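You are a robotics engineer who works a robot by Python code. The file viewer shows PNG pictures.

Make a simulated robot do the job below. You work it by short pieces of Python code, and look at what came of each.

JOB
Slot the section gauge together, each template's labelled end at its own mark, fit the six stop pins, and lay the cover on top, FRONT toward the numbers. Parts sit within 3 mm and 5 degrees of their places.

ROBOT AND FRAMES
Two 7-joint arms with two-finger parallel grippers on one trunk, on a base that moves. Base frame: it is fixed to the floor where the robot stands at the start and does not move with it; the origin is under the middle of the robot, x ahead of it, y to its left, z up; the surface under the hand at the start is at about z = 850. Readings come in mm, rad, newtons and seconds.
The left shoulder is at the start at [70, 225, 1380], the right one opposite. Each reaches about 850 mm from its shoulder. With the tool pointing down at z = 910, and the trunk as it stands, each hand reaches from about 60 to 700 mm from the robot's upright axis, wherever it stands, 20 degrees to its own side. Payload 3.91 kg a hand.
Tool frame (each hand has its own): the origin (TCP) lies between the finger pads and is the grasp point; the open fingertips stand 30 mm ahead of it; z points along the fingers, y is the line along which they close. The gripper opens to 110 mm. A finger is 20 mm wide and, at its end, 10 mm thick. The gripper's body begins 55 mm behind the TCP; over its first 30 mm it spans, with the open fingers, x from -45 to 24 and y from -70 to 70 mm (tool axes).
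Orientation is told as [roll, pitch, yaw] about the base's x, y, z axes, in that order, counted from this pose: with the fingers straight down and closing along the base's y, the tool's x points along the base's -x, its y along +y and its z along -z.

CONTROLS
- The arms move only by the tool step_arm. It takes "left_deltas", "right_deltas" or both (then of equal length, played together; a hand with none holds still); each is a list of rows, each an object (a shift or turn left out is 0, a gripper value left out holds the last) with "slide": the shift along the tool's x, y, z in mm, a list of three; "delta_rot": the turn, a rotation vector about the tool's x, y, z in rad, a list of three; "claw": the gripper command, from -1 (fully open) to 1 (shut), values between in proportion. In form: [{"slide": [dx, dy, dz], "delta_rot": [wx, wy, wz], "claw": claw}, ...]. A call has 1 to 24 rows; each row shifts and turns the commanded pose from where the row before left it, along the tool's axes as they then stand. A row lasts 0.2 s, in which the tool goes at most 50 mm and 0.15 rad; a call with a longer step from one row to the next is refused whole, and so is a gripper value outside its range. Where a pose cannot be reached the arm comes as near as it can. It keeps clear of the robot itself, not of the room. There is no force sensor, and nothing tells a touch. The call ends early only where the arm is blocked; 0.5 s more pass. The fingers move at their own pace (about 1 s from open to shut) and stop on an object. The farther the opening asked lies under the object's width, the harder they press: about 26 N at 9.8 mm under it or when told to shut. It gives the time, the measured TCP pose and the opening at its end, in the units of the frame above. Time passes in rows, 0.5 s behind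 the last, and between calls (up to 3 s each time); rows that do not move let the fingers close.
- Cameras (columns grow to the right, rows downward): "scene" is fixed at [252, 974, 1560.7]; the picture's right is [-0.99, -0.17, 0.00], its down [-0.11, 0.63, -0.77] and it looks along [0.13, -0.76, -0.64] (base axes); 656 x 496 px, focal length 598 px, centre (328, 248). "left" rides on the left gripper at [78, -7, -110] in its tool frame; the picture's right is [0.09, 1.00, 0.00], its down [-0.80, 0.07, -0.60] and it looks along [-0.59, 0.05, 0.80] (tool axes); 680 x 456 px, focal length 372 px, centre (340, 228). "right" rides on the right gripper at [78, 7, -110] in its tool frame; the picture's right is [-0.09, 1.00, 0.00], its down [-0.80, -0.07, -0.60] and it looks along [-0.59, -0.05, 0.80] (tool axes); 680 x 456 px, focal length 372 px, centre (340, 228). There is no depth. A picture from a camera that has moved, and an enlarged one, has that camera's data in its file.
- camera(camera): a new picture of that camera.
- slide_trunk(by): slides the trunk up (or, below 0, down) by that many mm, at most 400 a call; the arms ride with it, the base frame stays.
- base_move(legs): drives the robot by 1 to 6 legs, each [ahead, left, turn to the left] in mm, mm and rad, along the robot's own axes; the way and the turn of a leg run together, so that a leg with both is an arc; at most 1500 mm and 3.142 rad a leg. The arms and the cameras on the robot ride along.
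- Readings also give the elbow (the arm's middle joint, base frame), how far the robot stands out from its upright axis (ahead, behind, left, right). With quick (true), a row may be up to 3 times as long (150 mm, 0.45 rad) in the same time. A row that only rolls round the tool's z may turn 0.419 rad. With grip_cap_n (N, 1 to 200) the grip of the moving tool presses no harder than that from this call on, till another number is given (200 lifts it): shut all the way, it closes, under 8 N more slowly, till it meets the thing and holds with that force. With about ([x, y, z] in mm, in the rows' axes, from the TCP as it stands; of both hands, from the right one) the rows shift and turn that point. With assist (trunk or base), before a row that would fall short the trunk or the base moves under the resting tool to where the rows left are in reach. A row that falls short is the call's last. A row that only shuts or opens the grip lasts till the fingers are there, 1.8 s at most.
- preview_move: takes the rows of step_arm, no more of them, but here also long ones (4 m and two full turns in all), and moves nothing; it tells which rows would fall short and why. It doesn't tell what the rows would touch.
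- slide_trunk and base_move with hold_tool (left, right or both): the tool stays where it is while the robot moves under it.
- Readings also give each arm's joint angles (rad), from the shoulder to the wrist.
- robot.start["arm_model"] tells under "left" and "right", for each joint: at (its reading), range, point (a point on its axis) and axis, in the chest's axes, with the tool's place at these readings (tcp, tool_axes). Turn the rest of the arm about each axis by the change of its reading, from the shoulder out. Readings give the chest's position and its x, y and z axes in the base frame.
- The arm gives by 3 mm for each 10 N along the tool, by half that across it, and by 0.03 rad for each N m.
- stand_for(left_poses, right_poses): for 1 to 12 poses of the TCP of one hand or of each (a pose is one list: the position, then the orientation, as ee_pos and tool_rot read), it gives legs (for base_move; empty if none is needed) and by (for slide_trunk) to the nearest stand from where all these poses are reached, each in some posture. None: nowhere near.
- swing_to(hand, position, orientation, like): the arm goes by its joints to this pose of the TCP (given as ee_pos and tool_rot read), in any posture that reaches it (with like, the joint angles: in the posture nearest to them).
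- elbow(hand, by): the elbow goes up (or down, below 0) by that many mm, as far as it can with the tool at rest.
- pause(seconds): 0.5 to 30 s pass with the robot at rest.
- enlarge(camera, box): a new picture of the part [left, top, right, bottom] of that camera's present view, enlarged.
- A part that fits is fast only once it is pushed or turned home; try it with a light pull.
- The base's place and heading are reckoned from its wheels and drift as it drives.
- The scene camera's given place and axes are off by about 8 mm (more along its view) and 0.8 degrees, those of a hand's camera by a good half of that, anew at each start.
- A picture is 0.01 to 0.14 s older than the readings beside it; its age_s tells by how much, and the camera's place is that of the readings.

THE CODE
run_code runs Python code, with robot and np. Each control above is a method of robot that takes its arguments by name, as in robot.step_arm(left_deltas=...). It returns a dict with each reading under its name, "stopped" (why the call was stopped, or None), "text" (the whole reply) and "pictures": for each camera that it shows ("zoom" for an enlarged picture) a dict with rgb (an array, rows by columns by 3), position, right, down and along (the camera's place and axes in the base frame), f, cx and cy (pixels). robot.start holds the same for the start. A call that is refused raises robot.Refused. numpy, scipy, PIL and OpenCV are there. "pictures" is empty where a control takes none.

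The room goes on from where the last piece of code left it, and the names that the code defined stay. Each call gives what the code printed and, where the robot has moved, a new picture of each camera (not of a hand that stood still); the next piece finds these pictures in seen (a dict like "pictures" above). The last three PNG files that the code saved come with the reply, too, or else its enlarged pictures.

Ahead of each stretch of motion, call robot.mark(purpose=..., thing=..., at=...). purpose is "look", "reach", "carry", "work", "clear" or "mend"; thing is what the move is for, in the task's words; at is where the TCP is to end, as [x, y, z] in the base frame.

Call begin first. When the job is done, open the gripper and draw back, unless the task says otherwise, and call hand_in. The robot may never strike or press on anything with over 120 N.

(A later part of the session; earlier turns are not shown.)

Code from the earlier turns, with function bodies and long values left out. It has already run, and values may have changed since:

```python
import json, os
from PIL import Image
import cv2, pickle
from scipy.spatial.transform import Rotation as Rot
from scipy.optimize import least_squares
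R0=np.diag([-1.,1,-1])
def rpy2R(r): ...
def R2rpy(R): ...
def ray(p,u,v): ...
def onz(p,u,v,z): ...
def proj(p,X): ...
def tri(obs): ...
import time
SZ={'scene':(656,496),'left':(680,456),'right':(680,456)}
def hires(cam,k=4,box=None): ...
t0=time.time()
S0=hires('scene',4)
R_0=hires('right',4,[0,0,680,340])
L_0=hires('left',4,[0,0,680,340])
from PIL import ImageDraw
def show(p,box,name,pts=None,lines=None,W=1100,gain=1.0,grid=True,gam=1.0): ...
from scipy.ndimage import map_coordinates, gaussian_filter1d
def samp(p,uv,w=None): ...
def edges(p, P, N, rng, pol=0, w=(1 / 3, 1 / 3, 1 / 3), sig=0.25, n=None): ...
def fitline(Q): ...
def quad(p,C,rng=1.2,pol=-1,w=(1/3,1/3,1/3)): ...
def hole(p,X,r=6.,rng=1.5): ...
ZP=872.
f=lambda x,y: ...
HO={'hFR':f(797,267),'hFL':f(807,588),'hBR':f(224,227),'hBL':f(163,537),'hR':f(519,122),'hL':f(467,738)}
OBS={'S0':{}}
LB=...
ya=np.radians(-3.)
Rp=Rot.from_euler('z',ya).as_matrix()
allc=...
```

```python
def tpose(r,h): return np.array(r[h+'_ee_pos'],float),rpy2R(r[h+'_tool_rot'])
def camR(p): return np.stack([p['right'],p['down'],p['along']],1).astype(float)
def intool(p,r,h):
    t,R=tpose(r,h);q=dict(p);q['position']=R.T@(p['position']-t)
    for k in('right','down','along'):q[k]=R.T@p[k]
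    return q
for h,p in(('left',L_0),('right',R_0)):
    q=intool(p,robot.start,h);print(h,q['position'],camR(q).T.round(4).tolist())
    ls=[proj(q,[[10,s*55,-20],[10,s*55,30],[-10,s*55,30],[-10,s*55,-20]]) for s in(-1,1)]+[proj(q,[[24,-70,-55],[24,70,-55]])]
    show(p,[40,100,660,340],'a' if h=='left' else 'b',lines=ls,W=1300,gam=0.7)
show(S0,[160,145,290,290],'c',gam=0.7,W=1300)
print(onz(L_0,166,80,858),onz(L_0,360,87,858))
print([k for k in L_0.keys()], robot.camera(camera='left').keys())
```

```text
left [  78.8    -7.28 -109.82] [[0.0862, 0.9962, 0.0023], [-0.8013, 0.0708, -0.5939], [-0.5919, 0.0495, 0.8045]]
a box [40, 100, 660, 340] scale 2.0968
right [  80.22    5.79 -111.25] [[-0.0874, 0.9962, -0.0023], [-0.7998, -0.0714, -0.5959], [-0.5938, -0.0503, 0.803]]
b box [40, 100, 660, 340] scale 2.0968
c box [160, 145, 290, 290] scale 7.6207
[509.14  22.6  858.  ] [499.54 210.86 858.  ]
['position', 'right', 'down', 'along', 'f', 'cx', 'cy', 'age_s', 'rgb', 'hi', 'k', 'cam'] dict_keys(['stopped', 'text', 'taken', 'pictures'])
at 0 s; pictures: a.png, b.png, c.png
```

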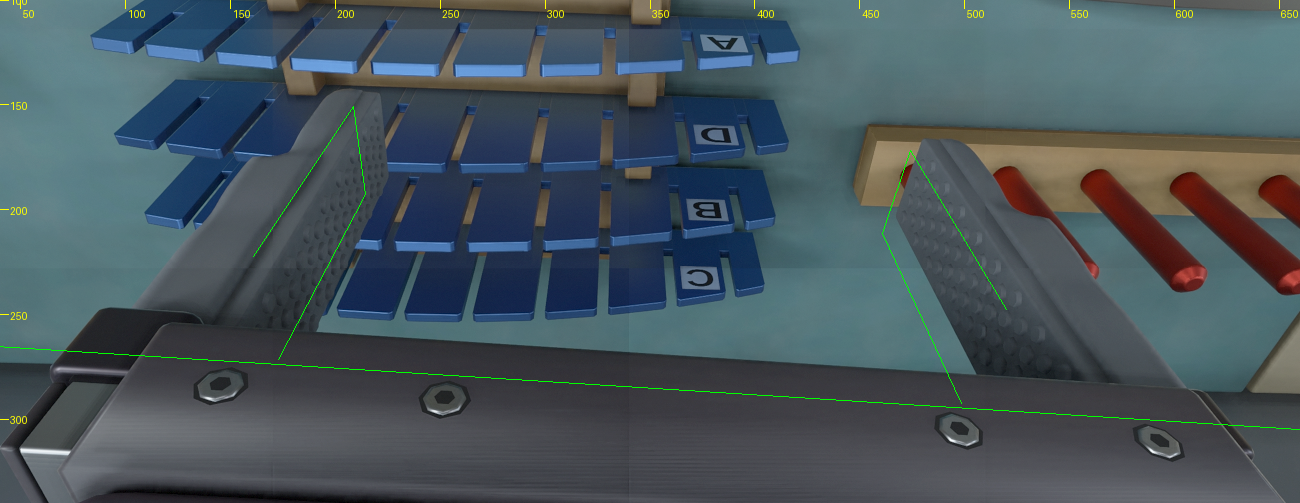

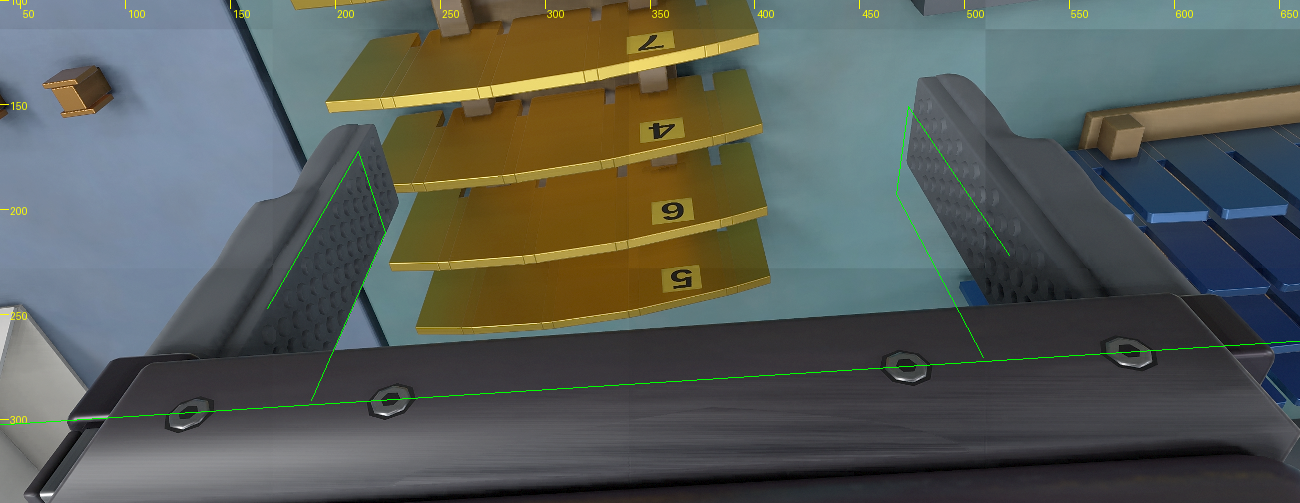

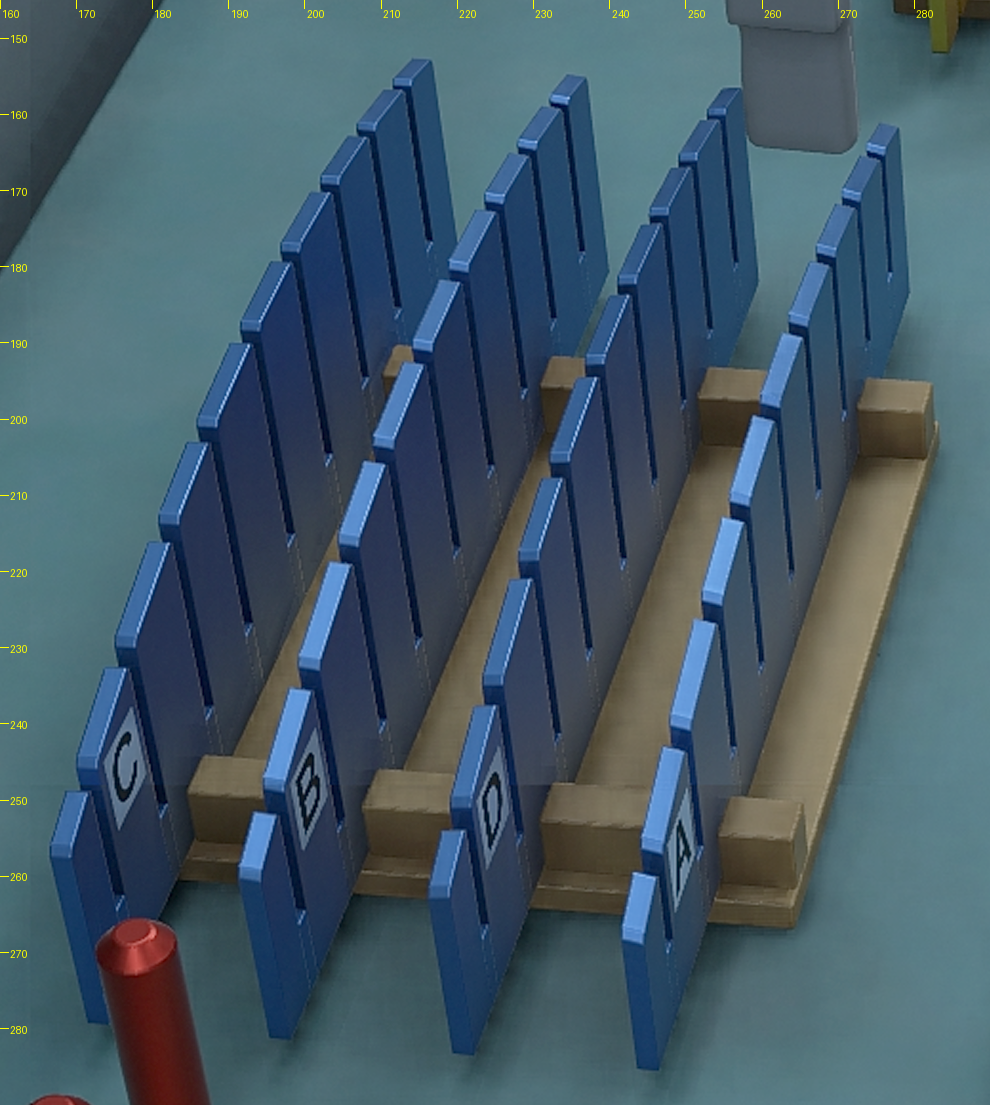

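```python
from scipy.spatial.transform import Slerp
def Rz(d): return Rot.from_euler('z',d,degrees=True).as_matrix()
def Rdown(yaw): return Rz(yaw)@R0
def w2c(w): return float(np.clip(1-w/55.,-1,1))
CMD={h:tpose(robot.start,h) for h in('left','right')}
LAST=robot.start
def torows(start,poses,claws=None):
    p,R=start;rows=[]
    for i,(q,Q) in enumerate(poses):
        row={'slide':[float(x) for x in R.T@(q-p)],'delta_rot':[float(x) for x in Rot.from_matrix(R.T@Q).as_rotvec()]}
        if claws is not None and claws[i] is not None: row['claw']=claws[i]
        rows.append(row);p,R=q,Q
    return rows
def plan(start,wps,v=42.,w=0.135,blend=25.,ease=2.0,nmin=1):
    # wps: list of (pos,R[,speed]); rounded corners, eased ends
    P=[np.array(start[0],float)]+[np.array(x[0],float) for x in wps];Rs=[start[1]]+[x[1] for x in wps]
    vs=[x[2] if len(x)>2 else v for x in wps]
    T=[0.]
    for i in range(len(wps)):
        T.append(T[-1]+max(np.linalg.norm(P[i+1]-P[i])/vs[i],Rot.from_matrix(Rs[i].T@Rs[i+1]).magnitude()/w,1e-3))
    T=np.array(T);sl=Slerp(T,Rot.from_matrix(np.array(Rs)));P=np.array(P)
    def lin(t): return np.array([np.interp(t,T,P[:,k]) for k in range(3)])
    def pos(t):
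        for i in range(1,len(T)-1):
            l0=np.linalg.norm(P[i]-P[i-1]);l1=np.linalg.norm(P[i+1]-P[i])
            a=(T[i]-T[i-1])*min(0.5,blend/max(l0,1e-6));b=(T[i+1]-T[i])*min(0.5,blend/max(l1,1e-6))
            if T[i]-a<t<T[i]+b:
                s=(t-T[i]+a)/(a+b);return (1-s)**2*lin(T[i]-a)+2*s*(1-s)*P[i]+s*s*lin(T[i]+b)
        return lin(t)
    n=max(int(np.ceil(T[-1]+ease)),nmin)
    while True:
        sp=np.array([min(1,(i+0.7)/(ease+0.7),(n-i-0.3)/(ease+0.7)) for i in range(n)])
        ts=np.minimum(np.cumsum(sp)/sp.sum()*T[-1],T[-1])
        poses=[(pos(t),sl(t).as_matrix()) for t in ts]
        rw=torows(start,poses)
        if max(np.linalg.norm(r['slide']) for r in rw)<49.5 and max(np.linalg.norm(r['delta_rot']) for r in rw)<0.149: return poses
        n+=1
def rep(r,hs=('left','right')):
    for h in hs:
        p,R=tpose(r,h);e=Rot.from_matrix(R@CMD[h][1].T).as_rotvec()
        print(h,'pos',p,'err',p-CMD[h][0],'roterr(mrad)',(e*1000).round(1),'w',r[h+'_width'],'q',r[h+'_joint angles'])
    print('t',r['t'],'stopped',r['stopped'],'base',r['robot x, y, heading'],'chest',r['chest position'])
def run(left=None,right=None,lc=None,rc=None,quiet=False,**kw):
    global LAST
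    d={'left':left,'right':right};cl={'left':lc,'right':rc}
    n=max(len(x) for x in d.values() if x is not None);rows={}
    for h in d:
        if d[h] is None: continue
        ps=list(d[h])+[d[h][-1]]*(n-len(d[h]));c=cl[h]
        if c is not None and not isinstance(c,list): c=[c]*n
        if c is not None: c=c+[None]*(n-len(c))
        rows[h]=torows(CMD[h],ps,c);d[h]=ps
    for i in range(0,n,24):
        r=robot.step_arm(**{h+'_deltas':rows[h][i:i+24] for h in rows},**kw);LAST=r
        for h in rows: CMD[h]=d[h][min(i+24,n)-1]
        if r['stopped']: print('STOPPED',r['text']);break
    if not quiet: rep(r,list(rows))
    return r
def prev(h,targets,start=None):
    rows=torows(start or CMD[h],[(np.array(t[0],float),t[1]) for t in targets])
    r=robot.preview_move(**{h+'_deltas':rows});print(h,r['text']);return r
prev('left',[([522,118,1010],Rdown(-87)),([522,118,915],Rdown(-87)),([630,120,915],Rdown(-87)),([630,120,1050],Rdown(-87)),([228,100,1050],Rdown(-87)),([228,100,925],Rdown(-87))])
prev('right',[([190,-205,1060],Rdown(90)),([190,-220,910],Rdown(90)),([190,-220,1060],Rdown(90)),([295,238,1060],Rdown(182.7)),([295,238,930],Rdown(182.7)),([295,238,1060],Rdown(182.7)),([520,-220,1060],Rdown(90)),([520,-220,930],Rdown(90))])
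for uv in [(434.5,119.5),(435,158),(435.6,178)]: print(onz(S0,*uv,915))
show(S0,[270,80,460,170],'a',gam=0.7,W=1400)
```

```text
left every row is in reach
right right hand would fall short: row 1, 2, 3, 4, 5, 6, 7, 8 (row 1: joint 1, 4 at its end (1 is at the shoulder); short by 100.0 mm and 0.768 rad; another posture of the arm reaches the last pose; with assist the robot looks for a place from which the rows are in reach)
[ 216.91 -272.59  915.  ]
[ 210.81 -106.03  915.  ]
[207.41 -31.36 915.  ]
a box [270, 80, 460, 170] scale 7.3684
at 0 s; pictures: scene, a.png
```

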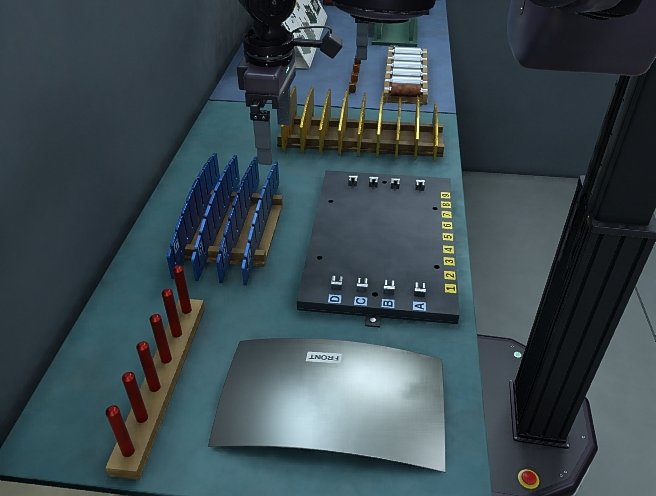

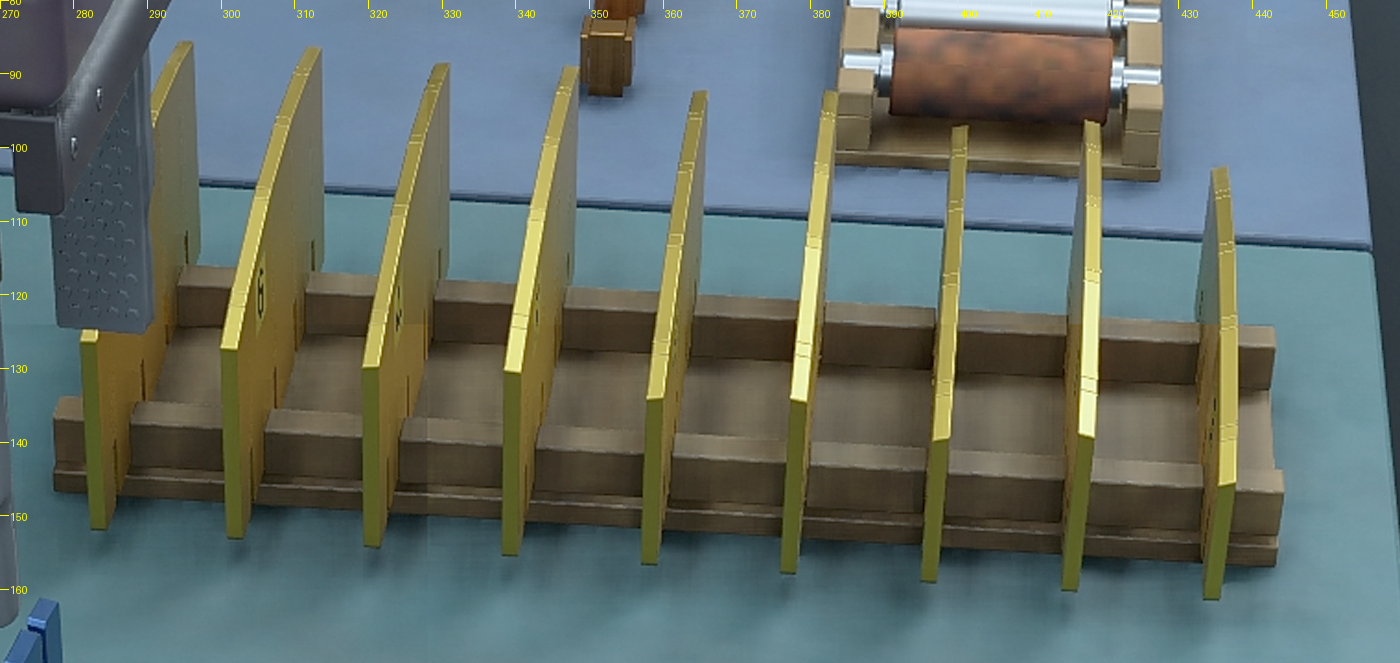

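```python
AM=robot.start['arm_model']
CH0=np.array(robot.start['chest position']);CA0=np.array(robot.start['chest axes']).T
def fk(h,q,chest=None,allp=False):
    m=AM[h];R=np.eye(3);t=np.zeros(3);pts=[]
    for i in range(7):
        a=np.array(m['axis'][i]);a=a/np.linalg.norm(a);p=np.array(m['point'][i])
        pts.append(R@p+t)
        Ri=Rot.from_rotvec(a*(q[i]-m['at'][i])).as_matrix()
        t=R@(p-Ri@p)+t;R=R@Ri
    c=CH0 if chest is None else np.array(chest)
    P=c+CA0@(R@np.array(m['tcp'])+t);Q=CA0@R@np.array(m['tool_axes']).T
    if allp: return P,Q,np.array([c+CA0@x for x in pts])
    return P,Q
def ik(h,P,Q,q0,chest=None,wc=0.0,wq=0.5,marg=0.03):
    rg=np.array(AM[h]['range']);lo,hi=rg[:,0]+marg,rg[:,1]-marg;mid=rg.mean(1);hw=(rg[:,1]-rg[:,0])/2
    q0=np.clip(q0,lo+1e-4,hi-1e-4)
    def res(q):
        p,R=fk(h,q,chest);return np.concatenate([p-P,300*Rot.from_matrix(R@Q.T).as_rotvec(),wq*(q-q0),wc*((q-mid)/hw)**3])
    s=least_squares(res,q0,bounds=(lo,hi),max_nfev=60)
    return s.x,np.linalg.norm(s.fun[:6])
def iks(h,P,Q,n=25,chest=None,seed=0):
    rg=np.array(AM[h]['range']);rs=np.random.RandomState(seed);out=[]
    for i in range(n):
        q,e=ik(h,np.array(P,float),Q,rg[:,0]+rs.rand(7)*(rg[:,1]-rg[:,0]),chest,wc=1.0,wq=0.0)
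        if e<1 and not any(np.abs(q-o).max()<0.15 for o in out): out.append(q)
    for q in out:
        print('  ',q,'elbow',fk(h,q,chest,True)[2][3].round(0),'marg',np.minimum(q-rg[:,0],rg[:,1]-q).min().round(2))
    return out
print(fk('right',robot.start['right_joint angles'],allp=True))
for P,y in (([208,-235,1050],90),([208,-235,905],90),([530,-235,930],90),([295,232,1050],182.7),([295,232,915],182.7),([300,-38,915],182.7)):
    print(P,y);iks('right',P,Rdown(y),12)
```

```text
(array([ 381.8 , -217.03, 1119.76]), array([[-1.,  0.,  0.],
       [ 0.,  1., -0.],
       [-0., -0., -1.]]), array([[  69.5 , -154.6 , 1379.83],
       [  69.5 , -224.6 , 1379.82],
       [ 114.97, -283.3 , 1430.59],
       [ 238.36, -412.09, 1543.25],
       [ 362.43, -211.42, 1382.15],
       [ 381.26, -216.8 , 1309.76],
       [ 381.41, -216.87, 1254.76]]))
[208, -235, 1050] 90
[208, -235, 905] 90
   [ 0.45  1.23 -1.35  2.24 -0.99 -0.76  0.72] elbow [ 124. -501. 1276.] marg 0.28
   [-0.77 -0.11  0.26  2.25 -0.84 -1.43 -1.  ] elbow [-125. -197. 1153.] marg 0.26
   [-0.26  1.05 -0.53  2.22 -1.21 -0.88  0.55] elbow [  46. -480. 1223.] marg 0.26
[530, -235, 930] 90
   [ 1.37  0.61 -1.88  1.25 -1.11 -0.03  0.66] elbow [ 320. -381. 1322.] marg 0.35
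   [ 1.69 -0.37  2.52  1.35  0.69  0.28  2.08] elbow [ 353. -126. 1398.] marg 0.03
   [ 0.28 -0.    0.06  1.41 -0.17 -1.69 -1.47] elbow [ 171. -225. 1097.] marg 0.32
   [ 1.19  0.63 -1.57  1.21 -1.25 -0.2   0.54] elbow [ 305. -386. 1286.] marg 0.22
[295, 232, 1050] 182.7
[295, 232, 915] 182.7
[300, -38, 915] 182.7
   [ 1.41  0.24 -2.14  1.89 -1.03 -0.33 -0.02] elbow [ 359. -281. 1322.] marg 0.43
   [ 1.24  0.33 -1.95  1.86 -1.18 -0.44 -0.11] elbow [ 341. -305. 1279.] marg 0.28
   [-0.26  0.06 -0.49  1.94 -0.55 -1.7  -2.15] elbow [   9. -235. 1085.] marg 0.31
   [ 0.11  0.28 -1.14  1.85  1.28 -1.8   2.97] elbow [ 110. -290. 1089.] marg 0.03
at 0 s; pictures: none, as the robot has not moved
```

```python
def _rot(a,t):
    K=np.array([[0,-a[2],a[1]],[a[2],0,-a[0]],[-a[1],a[0],0]]);return np.eye(3)+np.sin(t)*K+(1-np.cos(t))*K@K
AX={h:np.array(AM[h]['axis'])/np.linalg.norm(AM[h]['axis'],axis=1)[:,None] for h in AM}
PT={h:np.array(AM[h]['point']) for h in AM};RG=np.array(AM['left']['range'])
def fkj(h,q,chest):
    m=AM[h];R=np.eye(3);t=np.zeros(3);pts=[];ax=[]
    for i in range(7):
        a=AX[h][i];p=PT[h][i];pts.append(R@p+t);ax.append(R@a)
        Ri=_rot(a,q[i]-m['at'][i]);t=R@(p-Ri@p)+t;R=R@Ri
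    P=R@np.array(m['tcp'])+t;Q=R@np.array(m['tool_axes']).T
    ax=np.array(ax);pts=np.array(pts)
    return P+chest,Q,np.vstack([np.cross(ax,P-pts).T,300*ax.T]),pts+chest
def ikf(h,P,Q,q0,chest,it=60,center=0.0):
    q=np.array(q0,float);mid=RG.mean(1);hw=(RG[:,1]-RG[:,0])/2
    for k in range(it):
        p,R,J,_=fkj(h,q,chest);e=np.concatenate([P-p,300*cv2.Rodrigues(Q@R.T)[0].ravel()])
        en=np.linalg.norm(e)
        if en<0.3 and (center==0 or k>it-15): break
        e=e*min(1,80/max(en,1e-9));W=np.ones(7)
        for _ in range(3):
            Jw=J*W;Ji=Jw.T@np.linalg.inv(Jw@Jw.T+100*np.eye(6));dq=Ji@e
            if center and k<it-15: dq+=W*((np.eye(7)-Ji@Jw)@(-center*((q-mid)/hw)**7))
            bad=((q+dq<RG[:,0]+.02)|(q+dq>RG[:,1]-.02))&(W>0)
            if not bad.any():break
            W[bad]=0
        q=np.clip(q+dq,RG[:,0]+.02,RG[:,1]-.02)
    return q,en
def marg(q): return np.minimum(q-RG[:,0],RG[:,1]-q)
t0=time.time()
for dz in (0,-100):
  for z in (915,1050):
    print('right, trunk',dz,'z',z,' cols y=',list(range(-450,251,50)))
    for x in range(200,701,50):
        s=''
        for y in range(-450,251,50):
            q,e=ikf('right',np.array([x,y,z]),Rdown(150),[1.3,0.5,-1.9,1.8,-1.1,-0.3,0.2],CH0+[0,0,dz],center=0.3)
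            s+=' %4.2f'%marg(q)[:6].min() if e<1 else '  -  '
        print(x,s)
print(time.time()-t0)
```

```text
right, trunk 0 z 915  cols y= [-450, -400, -350, -300, -250, -200, -150, -100, -50, 0, 50, 100, 150, 200, 250]
200  0.48 0.38 0.30 0.25 0.23 0.24 0.28 0.25 0.26 0.26 0.24 0.19 0.06  -    -  
250  0.57 0.47 0.40 0.35 0.33 0.34 0.29 0.28 0.28 0.28 0.26 0.22 0.10  -    -  
300  0.59 0.55 0.51 0.45 0.38 0.33 0.31 0.30 0.29 0.29 0.28 0.24 0.12  -    -  
350  0.50 0.47 0.44 0.40 0.36 0.33 0.32 0.31 0.30 0.30 0.28 0.25 0.12  -    -  
400  0.43 0.42 0.39 0.37 0.35 0.33 0.32 0.32 0.31 0.30 0.28 0.25 0.09  -    -  
450  0.39 0.38 0.37 0.36 0.34 0.33 0.32 0.32 0.31 0.30 0.28 0.20 0.04  -    -  
500  0.37 0.36 0.36 0.35 0.34 0.33 0.32 0.32 0.30 0.29 0.26 0.06  -    -    -  
550  0.34 0.34 0.34 0.34 0.33 0.32 0.31 0.30 0.29 0.26 0.03 0.04  -    -    -  
600  0.10 0.31 0.32 0.31 0.31 0.30 0.29 0.29 0.19  -    -    -    -    -    -  
650   -    -    -    -    -    -    -    -    -    -    -    -    -    -    -  
700   -    -    -    -    -    -    -    -    -    -    -    -    -    -    -  
right, trunk 0 z 1050  cols y= [-450, -400, -350, -300, -250, -200, -150, -100, -50, 0, 50, 100, 150, 200, 250]
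200  0.20 0.07  -    -    -    -    -    -   0.07 0.21 0.23 0.11 0.02  -    -  
250  0.30 0.18 0.09 0.02  -    -   0.02 0.08 0.18 0.30 0.32 0.18 0.05  -    -  
300  0.24 0.18 0.11 0.09 0.13 0.13 0.16 0.22 0.31 0.35 0.35 0.23 0.09  -    -  
350  0.11 0.10 0.10 0.13 0.17 0.21 0.25 0.28 0.31 0.33 0.34 0.26 0.11  -    -  
400  0.11 0.12 0.14 0.16 0.19 0.22 0.25 0.28 0.31 0.32 0.32 0.26 0.10  -    -  
450  0.14 0.15 0.17 0.19 0.21 0.24 0.26 0.28 0.30 0.31 0.30 0.24 0.06  -    -  
500  0.17 0.18 0.19 0.21 0.23 0.24 0.26 0.27 0.28 0.28 0.27 0.17  -    -    -  
550  0.18 0.19 0.20 0.22 0.23 0.24 0.25 0.26 0.26 0.25 0.23  -    -    -    -  
600  0.17 0.19 0.20 0.21 0.22 0.23 0.23 0.23 0.22 0.21 0.02  -    -    -    -  
650   -   0.02 0.24 0.18 0.18 0.19 0.20 0.25 0.02  -    -    -    -    -    -  
700   -    -    -    -    -    -    -    -    -    -    -    -    -    -    -  
right, trunk -100 z 915  cols y= [-450, -400, -350, -300, -250, -200, -150, -100, -50, 0, 50, 100, 150, 200, 250]
200  0.26 0.14 0.04  -    -    -    -   0.05 0.15 0.28 0.23 0.11 0.02  -    -  
250  0.36 0.25 0.16 0.09 0.06 0.06 0.09 0.16 0.25 0.33 0.32 0.18 0.05  -    -  
300  0.31 0.27 0.22 0.18 0.19 0.20 0.23 0.28 0.31 0.33 0.32 0.23 0.09  -    -  
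350  0.22 0.20 0.19 0.19 0.21 0.23 0.26 0.28 0.31 0.32 0.32 0.26 0.11  -    -  
400  0.20 0.20 0.20 0.21 0.23 0.25 0.27 0.29 0.30 0.31 0.31 0.26 0.10  -    -  
450  0.21 0.21 0.22 0.23 0.24 0.26 0.27 0.29 0.30 0.30 0.29 0.23 0.05  -    -  
500  0.22 0.23 0.23 0.24 0.25 0.26 0.27 0.28 0.29 0.28 0.26 0.16  -    -    -  
550  0.22 0.23 0.24 0.24 0.25 0.26 0.27 0.27 0.27 0.25 0.22  -    -    -    -  
600  0.21 0.22 0.23 0.23 0.24 0.24 0.24 0.24 0.23 0.19  -    -    -    -    -  
650   -    -   0.18 0.25 0.22 0.22 0.26 0.14  -    -    -    -    -    -    -  
700   -    -    -    -    -    -    -    -    -    -    -    -    -    -    -  
right, trunk -100 z 1050  cols y= [-450, -400, -350, -300, -250, -200, -150, -100, -50, 0, 50, 100, 150, 200, 250]
200  0.09  -    -    -    -    -    -    -    -   0.08 0.24 0.18 0.04  -    -  
250  0.19 0.06  -    -    -    -    -    -   0.05 0.19 0.34 0.24 0.09  -    -  
300  0.31 0.19  -    -    -    -   0.03 0.10 0.19 0.31 0.40 0.28 0.13  -    -  
350  0.42  -    -   0.02 0.07 0.16 0.21 0.27 0.33 0.36 0.38 0.29 0.14  -    -  
400   -   0.02  -   0.05 0.11 0.18 0.23 0.28 0.32 0.34 0.35 0.28 0.12  -    -  
450  0.02 0.02 0.05 0.09 0.14 0.19 0.23 0.27 0.30 0.32 0.32 0.25 0.07  -    -  
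500  0.04 0.06 0.09 0.13 0.16 0.20 0.23 0.26 0.28 0.29 0.29 0.18  -    -    -  
550  0.07 0.09 0.12 0.14 0.17 0.20 0.22 0.24 0.25 0.25 0.24 0.04  -    -    -  
600  0.07 0.10 0.12 0.14 0.16 0.18 0.20 0.21 0.21 0.21 0.05  -    -    -    -  
650   -    -   0.11 0.11 0.13 0.14 0.16 0.19 0.04  -    -    -    -    -    -  
700   -    -    -    -    -    -    -    -    -    -    -    -    -    -    -  
19.625374794006348
at 0 s; pictures: none, as the robot has not moved
```

```python
robot.mark(purpose='reach',thing='template A',at=[522,118,1010])
ps=plan(CMD['left'],[([522,118,1010],Rdown(-87))])
print(len(ps))
r=run(left=ps,lc=w2c(24))
print(r['text'])
q=intool(r['pictures']['left'],r,'left');print(q['position'],camR(q).T.round(4).tolist())
```

```text
14
left pos [ 518.6  118.9 1011.7] err [-3.4  0.9  1.7] roterr(mrad) [-1.9 -1.1  5.4] w 24.6 q [1.712, 0.374, -2.135, 1.485, -1.068, 0.169, 1.176]
t 4.0 stopped None base [0.1, 0.9, 0.001] chest [5.9, 0.1, 1378.6]
t: 4.0
left_ee_pos: [518.6, 118.9, 1011.7]
left_tool_rot: [0.001, -0.002, -1.513]
left_width: 24.6
left_joint angles: [1.712, 0.374, -2.135, 1.485, -1.068, 0.169, 1.176]
left_elbow: [352.8, 319.6, 1409.2]
right_ee_pos: [387.9, -217.2, 1118.1]
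right_tool_rot: [-0.001, 0.002, 0.0]
right_width: 110.1
right_joint angles: [-0.724, 2.429, 0.569, 2.232, -0.923, 0.267, 2.864]
right_elbow: [237.9, -412.4, 1541.1]
left joints allow a turn about the tool's z of: [4.363, -1.92]
trunk travel left (down, up): [-875.0, 65.0]
robot x, y, heading: [0.1, 0.9, 0.001]
stands out: [577.0, 265.0, 397.0, 491.0]
chest position: [5.9, 0.1, 1378.6]
chest axes: [[1.0, 0.0, -0.0042], [0.0, 1.0, 0.0005], [0.0042, -0.0005, 1.0]]
Traceback (most recent call last):
  File "code12", line 7, in <module>
    q=intool(r['pictures']['left'],r,'left');print(q['position'],camR(q).T.round(4).tolist())
             ~~~~~~~~~~~~~^^^^^^^^
KeyError: 'left'
at 4 s; pictures: scene, left
```

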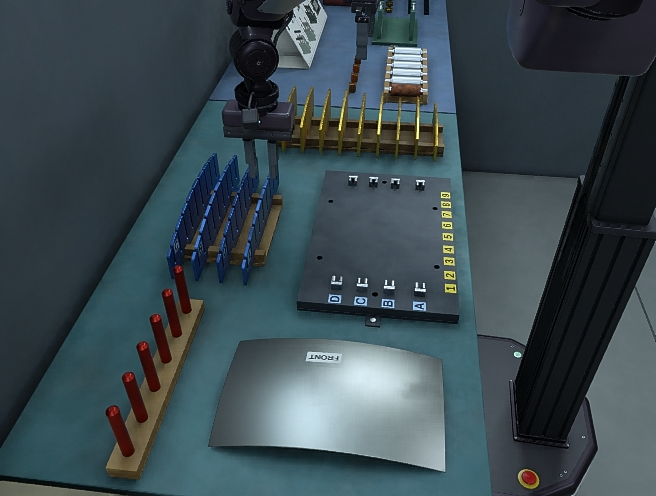

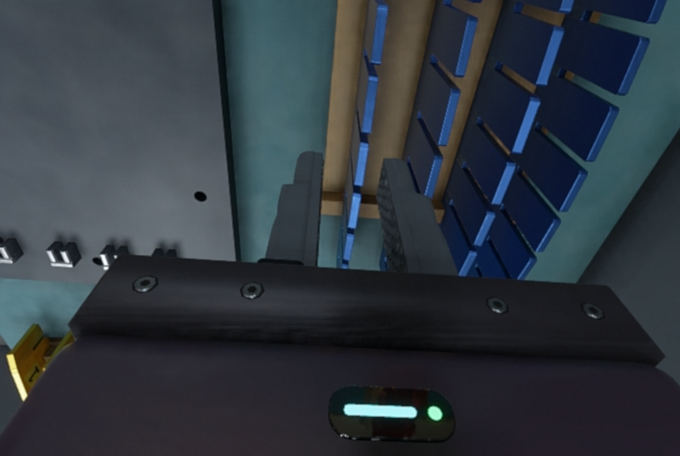

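```python
V={}
def snap(name,cam,box=None,k=4):
    p=hires(cam,k,box);p['r']={a:b for a,b in LAST.items() if a not in('pictures','text','arm_model')};V[name]=p;return p
for n,p in(('S0',S0),('L0',L_0),('R0',R_0)):
    p['r']={a:b for a,b in robot.start.items() if a not in('pictures','text','arm_model')};V[n]=p
p=snap('L1','left',[0,0,680,340]);s=snap('S1','scene',[164,60,328,300]);pr=snap('R1','right',[340,0,680,114])
q=intool(p,LAST,'left');print(q['position'],camR(q).T.round(4).tolist(),p['position'])
q=intool(pr,LAST,'right');print(q['position'],camR(q).T.round(4).tolist(),pr['position'])
show(p,[300,0,680,300],'a',gam=0.7,W=1300)
show(p,[0,130,300,340],'b',gam=0.7,W=1300)
show(s,[215,80,305,200],'c',gam=0.6,W=1200)
```

```text
[  77.75   -5.8  -110.46] [[0.0893, 0.996, -0.0002], [-0.802, 0.0719, -0.5928], [-0.5905, 0.0531, 0.8053]] [ 508.2  196.4 1122. ]
[  80.02    5.69 -110.35] [[-0.0872, 0.9962, -0.0012], [-0.8018, -0.0708, -0.5934], [-0.5912, -0.0507, 0.8049]] [ 308.1 -211.4 1228.6]
a box [300, 0, 680, 300] scale 3.4211
b box [0, 130, 300, 340] scale 4.3333
c box [215, 80, 305, 200] scale 8.5
at 4 s; pictures: a.png, b.png, c.png
```

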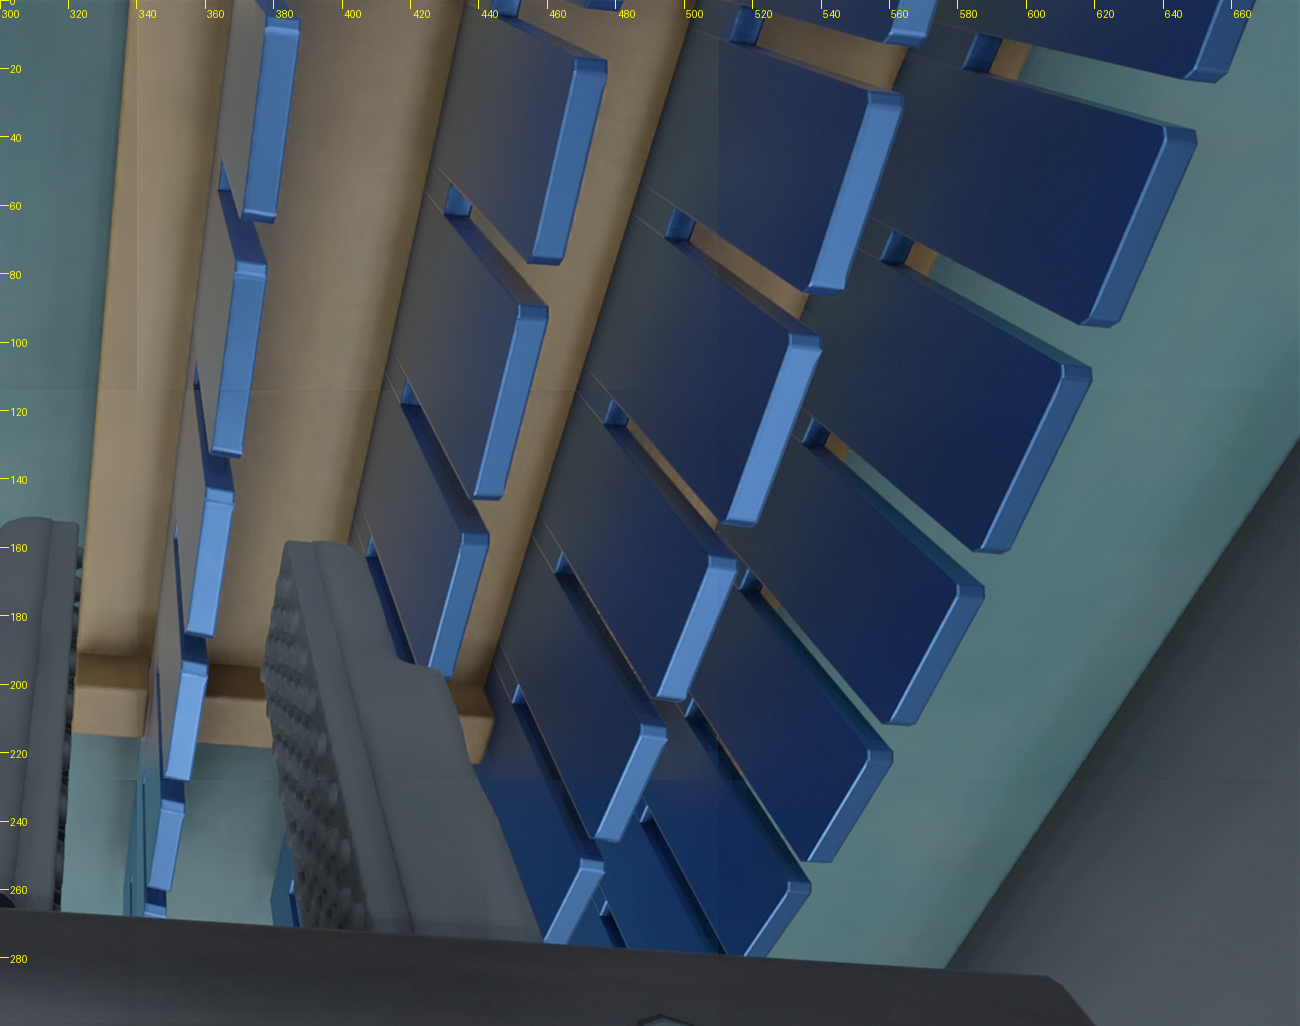

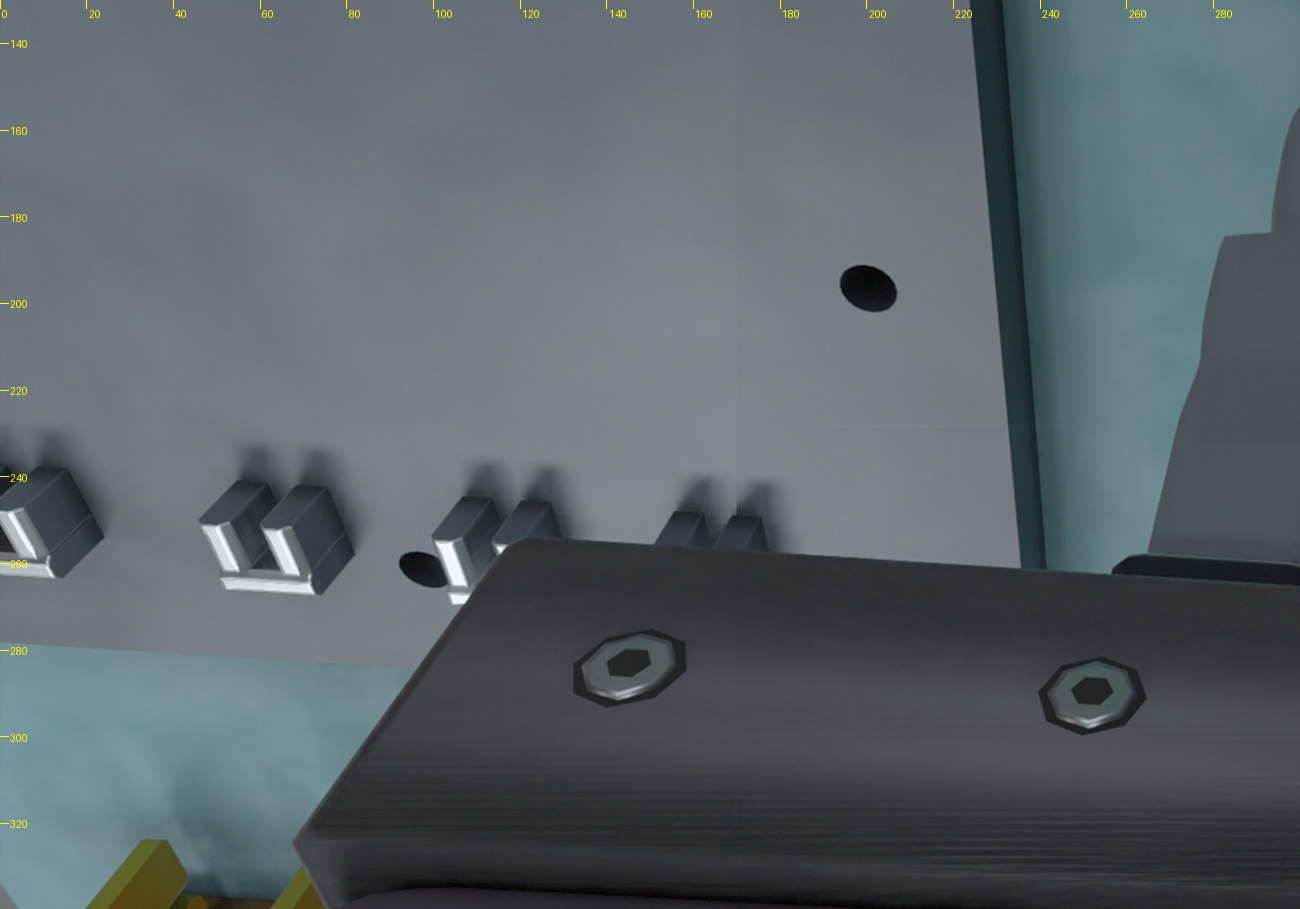

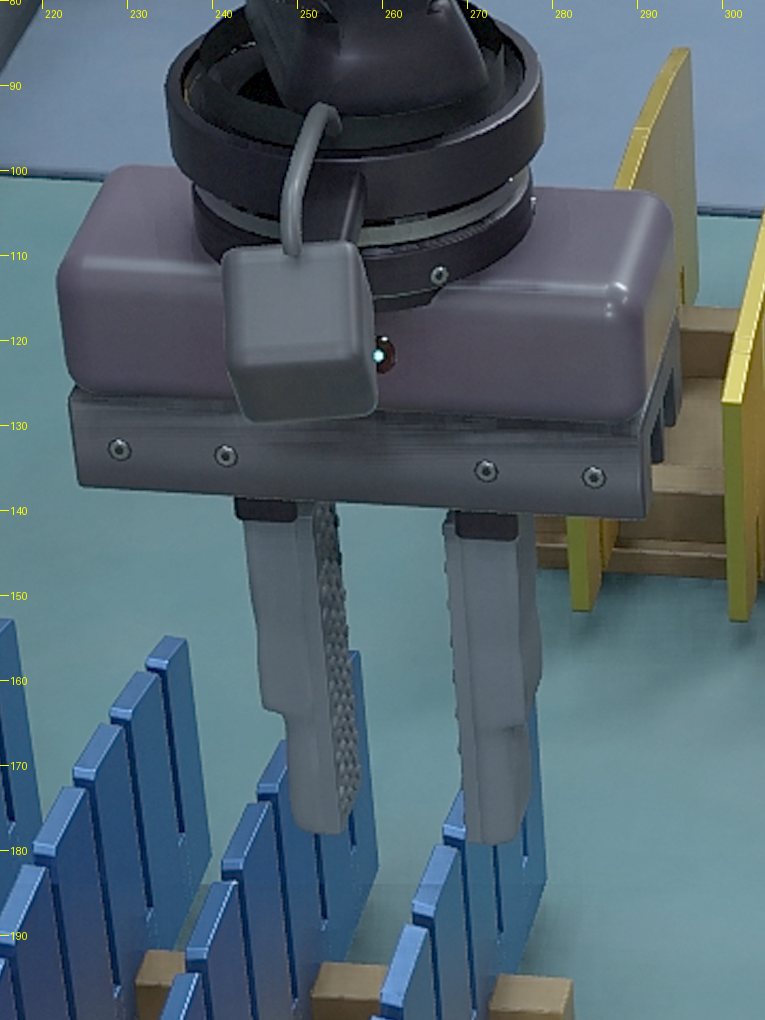

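```python
import scipy.sparse as sp
from matplotlib.path import Path as MPath
```

```text
Traceback (most recent call last):
  File "code14", line 3, in <module>
    from matplotlib.path import Path as MPath
ModuleNotFoundError: No module named 'matplotlib'
at 4 s; pictures: none, as the robot has not moved
```

```python
def ex(w): return cv2.Rodrigues(np.asarray(w,float))[0]
def lg(R): return Rot.from_matrix(R).as_rotvec()
def ortho(R):
    U,_,Vt=np.linalg.svd(R);return U@Vt
class Tr(dict):
    used=None
    def __getitem__(s,k):
        if s.used is not None: s.used.add(k)
        return dict.__getitem__(s,k)
P=Tr();PRI={};BL={}
def par(n,v,sig,force=False):
    if n in P and not force: return
    v=np.atleast_1d(np.array(v,float));P[n]=v.copy();PRI[n]=(v.copy(),np.broadcast_to(np.array(sig,float),v.shape).copy())
MNT={'left':(np.array([78.,-7,-110]),ortho(np.array([[0.0875,0.9962,0],[-0.8015,0.0705,-0.5938],[-0.5916,0.052,0.8046]]).T)),
     'right':(np.array([78.,7,-110]),ortho(np.array([[-0.0875,0.9962,0],[-0.8015,-0.0705,-0.5938],[-0.5916,-0.052,0.8046]]).T))}
par('cs',np.zeros(6),[6,6,6,10,10,10])
for h in MNT:
    par('m_'+h,np.zeros(6),[4,4,4,7,7,7]);par('g_'+h,np.zeros(6),[.4,.4,.4,1.5,1.5,1.5])
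ST={}   # robot states: name -> readings
def baseT(st):
    b=ST[st].get('stand')
    if b is None: return np.zeros(3),np.eye(3)
    v=P['base_'+b];R=ex([0,0,v[2]*1e-3]);c=np.array([300.,100,0]);return c-R@c+np.array([v[0],v[1],0]),R
def toolT(st,h):
    t,R=ST[st]['T'+h];d=P['d_'+st+h];bt,bR=baseT(st);return bt+bR@(t+d[:3]),bR@ex(d[3:]*1e-3)@R
def camT(v):
    p=V[v]
    if p['cam']=='scene':
        d=P['cs'];return p['position']+d[:3],ex(d[3:]*1e-3)@p['R']
    t,R=toolT(p['st'],p['cam']);m=P['m_'+p['cam']];mt,mR=MNT[p['cam']]
    return t+R@(mt+m[:3]),R@ex(m[3:]*1e-3)@mR
def pj(v,X):
    t,R=camT(v);Y=(np.atleast_2d(X)-t)@R;p=V[v]
    return p['f']*Y[:,:2]/Y[:,2:]+[p['cx'],p['cy']]
def cv(v):
    t,R=camT(v);q=dict(V[v]);q.update(position=t,right=R[:,0],down=R[:,1],along=R[:,2]);return q
SIGC=[0.4,1.0];SIGE=[1.2,2.0]
def addstate(st,r,stand=None):
    if st in ST: return
    ST[st]=dict(r);ST[st]['stand']=stand
    for h in MNT:
        ST[st]['T'+h]=tpose(r,h);par('d_'+st+h,np.zeros(6),[SIGE[0]]*3+[SIGE[1]]*3)
def addview(v,st,stand=None):
    p=V[v];addstate(st,p['r'],stand);p['st']=st;p['R']=ortho(camR(p));h=p['cam']
    if h!='scene':
        def f():
            t,R=ST[st]['T'+h];d=P['d_'+st+h];t=t+d[:3];R=ex(d[3:]*1e-3)@R;g=P['g_'+h];mt,mR=MNT[h]
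            return np.concatenate([(t+R@(mt+g[:3])-p['position'])/SIGC[0],lg(R@ex(g[3:]*1e-3)@mR@p['R'].T)*1e3/SIGC[1]])
        BL['cam_'+st+h]=(f,False)
def obs(name,v,fX,uv,sig=0.25):
    uv=np.atleast_2d(np.array(uv,float));BL[name+'@'+v]=(lambda:((pj(v,fX())-uv)/sig).ravel(),True)
def obsn(name,v,fX,Q,N,sig=0.25):
    BL[name+'@'+v]=(lambda:((pj(v,fX())-Q)*N).sum(1)/sig,True)
COV={}
def solve(it=6,free=None,verbose=False):
    deps={}
    for n,(f,_) in BL.items():
        P.used=set();f();deps[n]=P.used;P.used=None
    names=[n for n in P if (free is None or any(n==x or (x.endswith('*') and n.startswith(x[:-1])) for x in free))]
    off={};k=0
    for n in names: off[n]=k;k+=len(P[n])
    act=[n for n in BL if any(d in off for d in deps[n])]
    for _ in range(it):
        H=np.zeros((k,k));g=np.zeros(k)
        for n in names:
            m,s=PRI[n];i=np.arange(off[n],off[n]+len(m));H[i,i]+=1/s**2;g[i]+=(P[n]-m)/s**2
        for n in act:
            f,rob=BL[n];r=f();cols=[];idx=[]
            for d in deps[n]:
                if d not in off: continue
                x=P[d]
                for j in range(len(x)):
                    x[j]+=1e-3;cols.append((f()-r)/1e-3);x[j]-=1e-3;idx.append(off[d]+j)
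            J=np.array(cols).T;w=1/(1+(r/2.)**2) if rob else np.ones(len(r))
            H[np.ix_(idx,idx)]+=J.T@(J*w[:,None]);g[idx]+=J.T@(w*r)
        dx=-np.linalg.solve(H,g)
        for n in names: P[n]+=dx[off[n]:off[n]+len(P[n])]
        if np.abs(dx).max()<0.02: break
    C=np.sqrt(np.diag(np.linalg.inv(H)))
    for n in names: COV[n]=C[off[n]:off[n]+len(P[n])]
    if verbose:
        for n in act:
            r=BL[n][0]();print('  ',n,len(r),'rms %.2f med %.2f'%(np.sqrt((r**2).mean()),np.median(np.abs(r))))
def pp(*ns):
    for n in ns: print(n,P[n],'+-',COV.get(n))
for v,st in(('S0','s0'),('L0','s0'),('R0','s0'),('L1','s1'),('S1','s1'),('R1','s1')): addview(v,st)
show(V['L0'],[120,250,280,320],'a',W=1300);show(V['L0'],[470,270,630,340],'b',W=1300)
show(V['L1'],[270,140,450,280],'c',W=1300,gam=0.7)
```

```text
a box [120, 250, 280, 320] scale 8.125
b box [470, 270, 630, 340] scale 8.125
c box [270, 140, 450, 280] scale 7.2222
at 4 s; pictures: a.png, b.png, c.png
```

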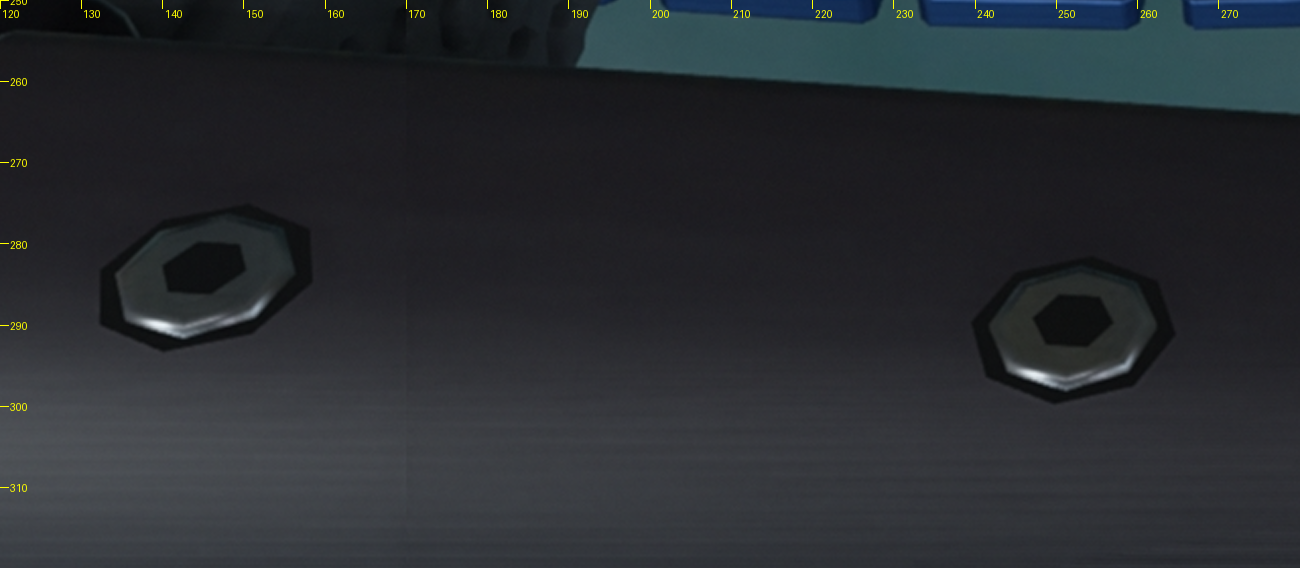

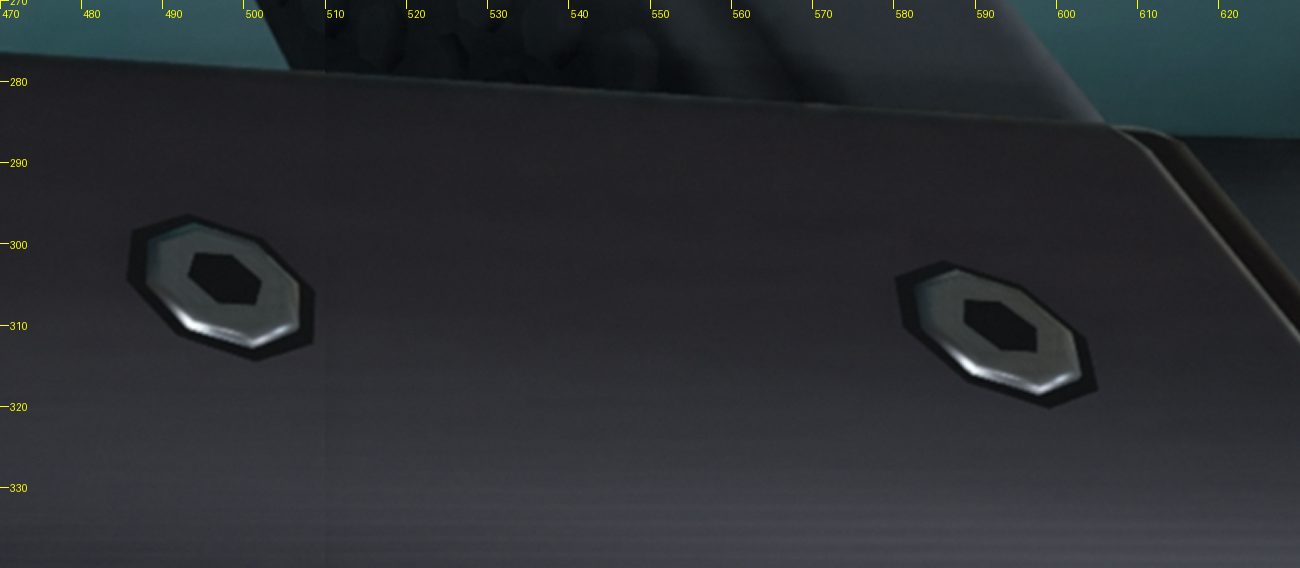

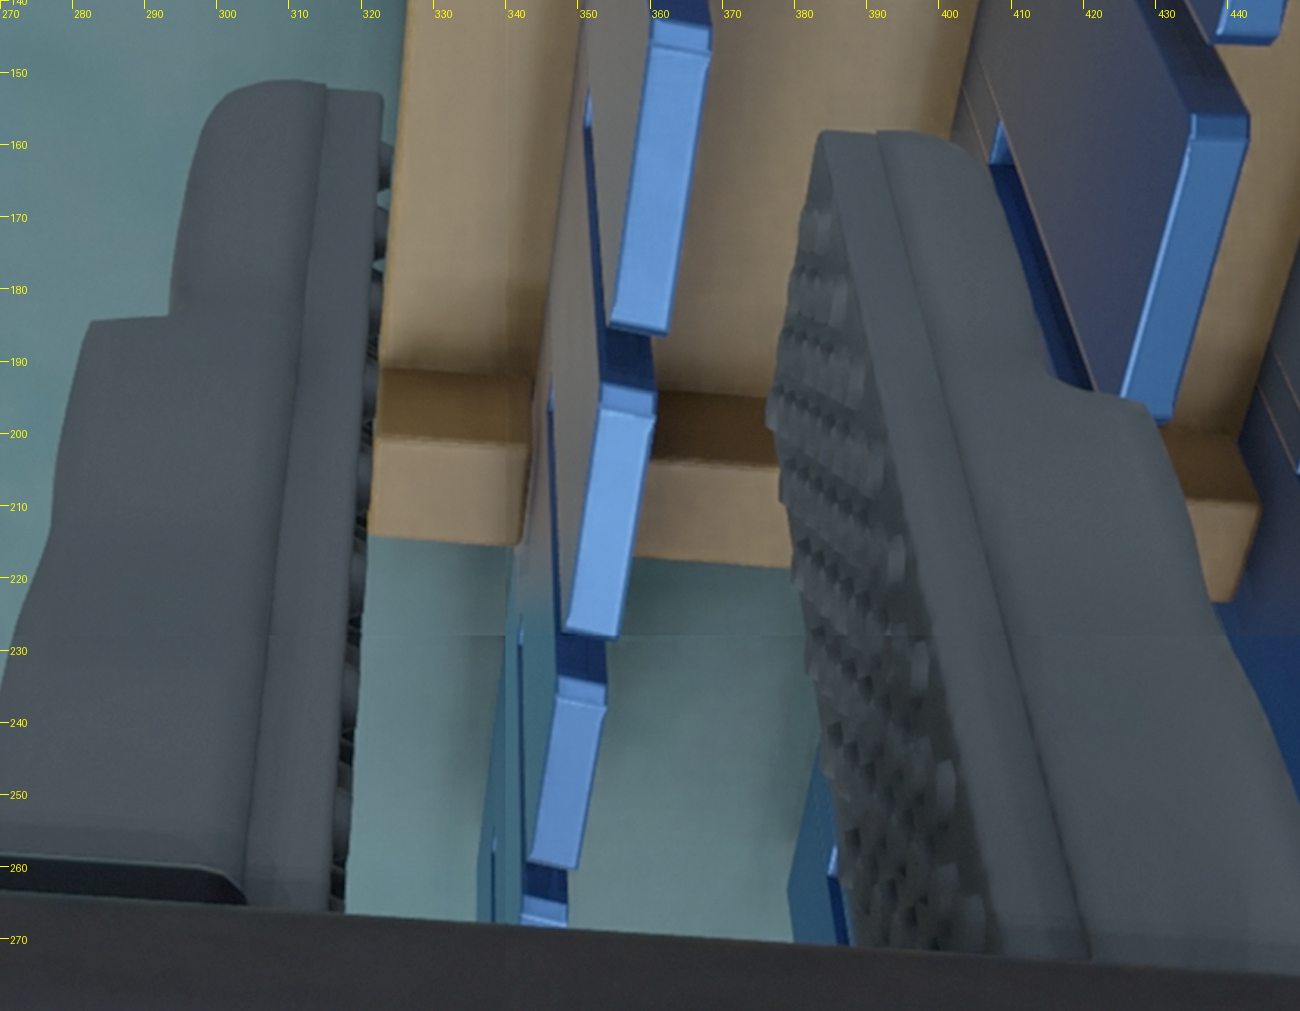

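```python
def blob(p,uv,rad,dark=True):
    k=p['k'];u,v=uv;x0,y0=int((u-rad)*k),int((v-rad)*k);n=int(2*rad*k)
    g=cv2.GaussianBlur(p['hi'][y0:y0+n,x0:x0+n].astype(np.float32).mean(2),(0,0),0.7)
    c=g[n//2-1:n//2+2,n//2-1:n//2+2].mean();yy,xx=np.mgrid[:n,:n];rr=np.hypot(xx-n/2,yy-n/2)
    ring=np.median(g[(rr>0.62*n/2)&(rr<0.85*n/2)]);m=(g<(c+ring)/2).astype(np.uint8)
    nl,lab,stt,cen=cv2.connectedComponentsWithStats(m,connectivity=4);i=lab[n//2,n//2]
    return np.array([(x0+cen[i][0]+.5)/k,(y0+cen[i][1]+.5)/k]),stt[i][4]/k/k
SC={}
for v,L in(('L0',[(145,283),(252,289.4),(497.6,304.3),(593.2,310)]),('R0',[(130,297),(226.5,290.5),(472.5,274.5),(578,267.5)])):
    SC[v]=[]
    for uv in L:
        c,a=blob(V[v],uv,8.5);print(v,c,a);SC[v].append(c)
def multi(items,name,cols=3,W=430,gam=0.7,gain=1.0):
    ims=[]
    for it in items:
        p,box=it[:2];p=V[p] if isinstance(p,str) else p
        kw=it[2] if len(it)>2 else {}
        show(p,box,'_t',W=W/0.85 if (box[3]-box[1])>=(box[2]-box[0]) else W,gam=gam,gain=gain,**kw);ims.append(Image.open('_t.png').copy())
    os.remove('_t.png');w=max(i.width for i in ims)+4;h=max(i.height for i in ims)+4
    O=Image.new('RGB',(w*min(cols,len(ims)),h*((len(ims)+cols-1)//cols)))
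    for j,i in enumerate(ims): O.paste(i,((j%cols)*w,(j//cols)*h))
    O.save(name+'.png');print('cell',w,h)
multi([('L0',[195,135,235,175]),('L0',[465,158,505,198]),('R0',[195,150,235,190]),('R0',[465,128,505,168]),('L1',[295,140,335,180]),('L1',[370,145,410,185])],'a',gam=0.55,W=480)
multi([('S1',[222,124,246,148]),('S1',[268,124,292,148]),('S1',[244,160,268,184]),('S1',[262,160,286,184])],'b',cols=2,W=480)
```

```text
L0 [145.16 283.  ] 50.5625
L0 [252.08 289.48] 47.8125
L0 [497.69 304.34] 42.0625
L0 [593.14 310.12] 40.1875
R0 [129.89 296.68] 40.3125
R0 [226.24 290.38] 41.3125
R0 [472.33 274.28] 46.6875
R0 [578.61 267.32] 48.75
_t box [195, 135, 235, 175] scale 12.0
_t box [465, 158, 505, 198] scale 12.0
_t box [195, 150, 235, 190] scale 12.0
_t box [465, 128, 505, 168] scale 12.0
_t box [295, 140, 335, 180] scale 12.0
_t box [370, 145, 410, 185] scale 12.0
cell 484 484
_t box [222, 124, 246, 148] scale 20.0
_t box [268, 124, 292, 148] scale 20.0
_t box [244, 160, 268, 184] scale 20.0
_t box [262, 160, 286, 184] scale 20.0
cell 484 484
at 4 s; pictures: a.png, b.png
```

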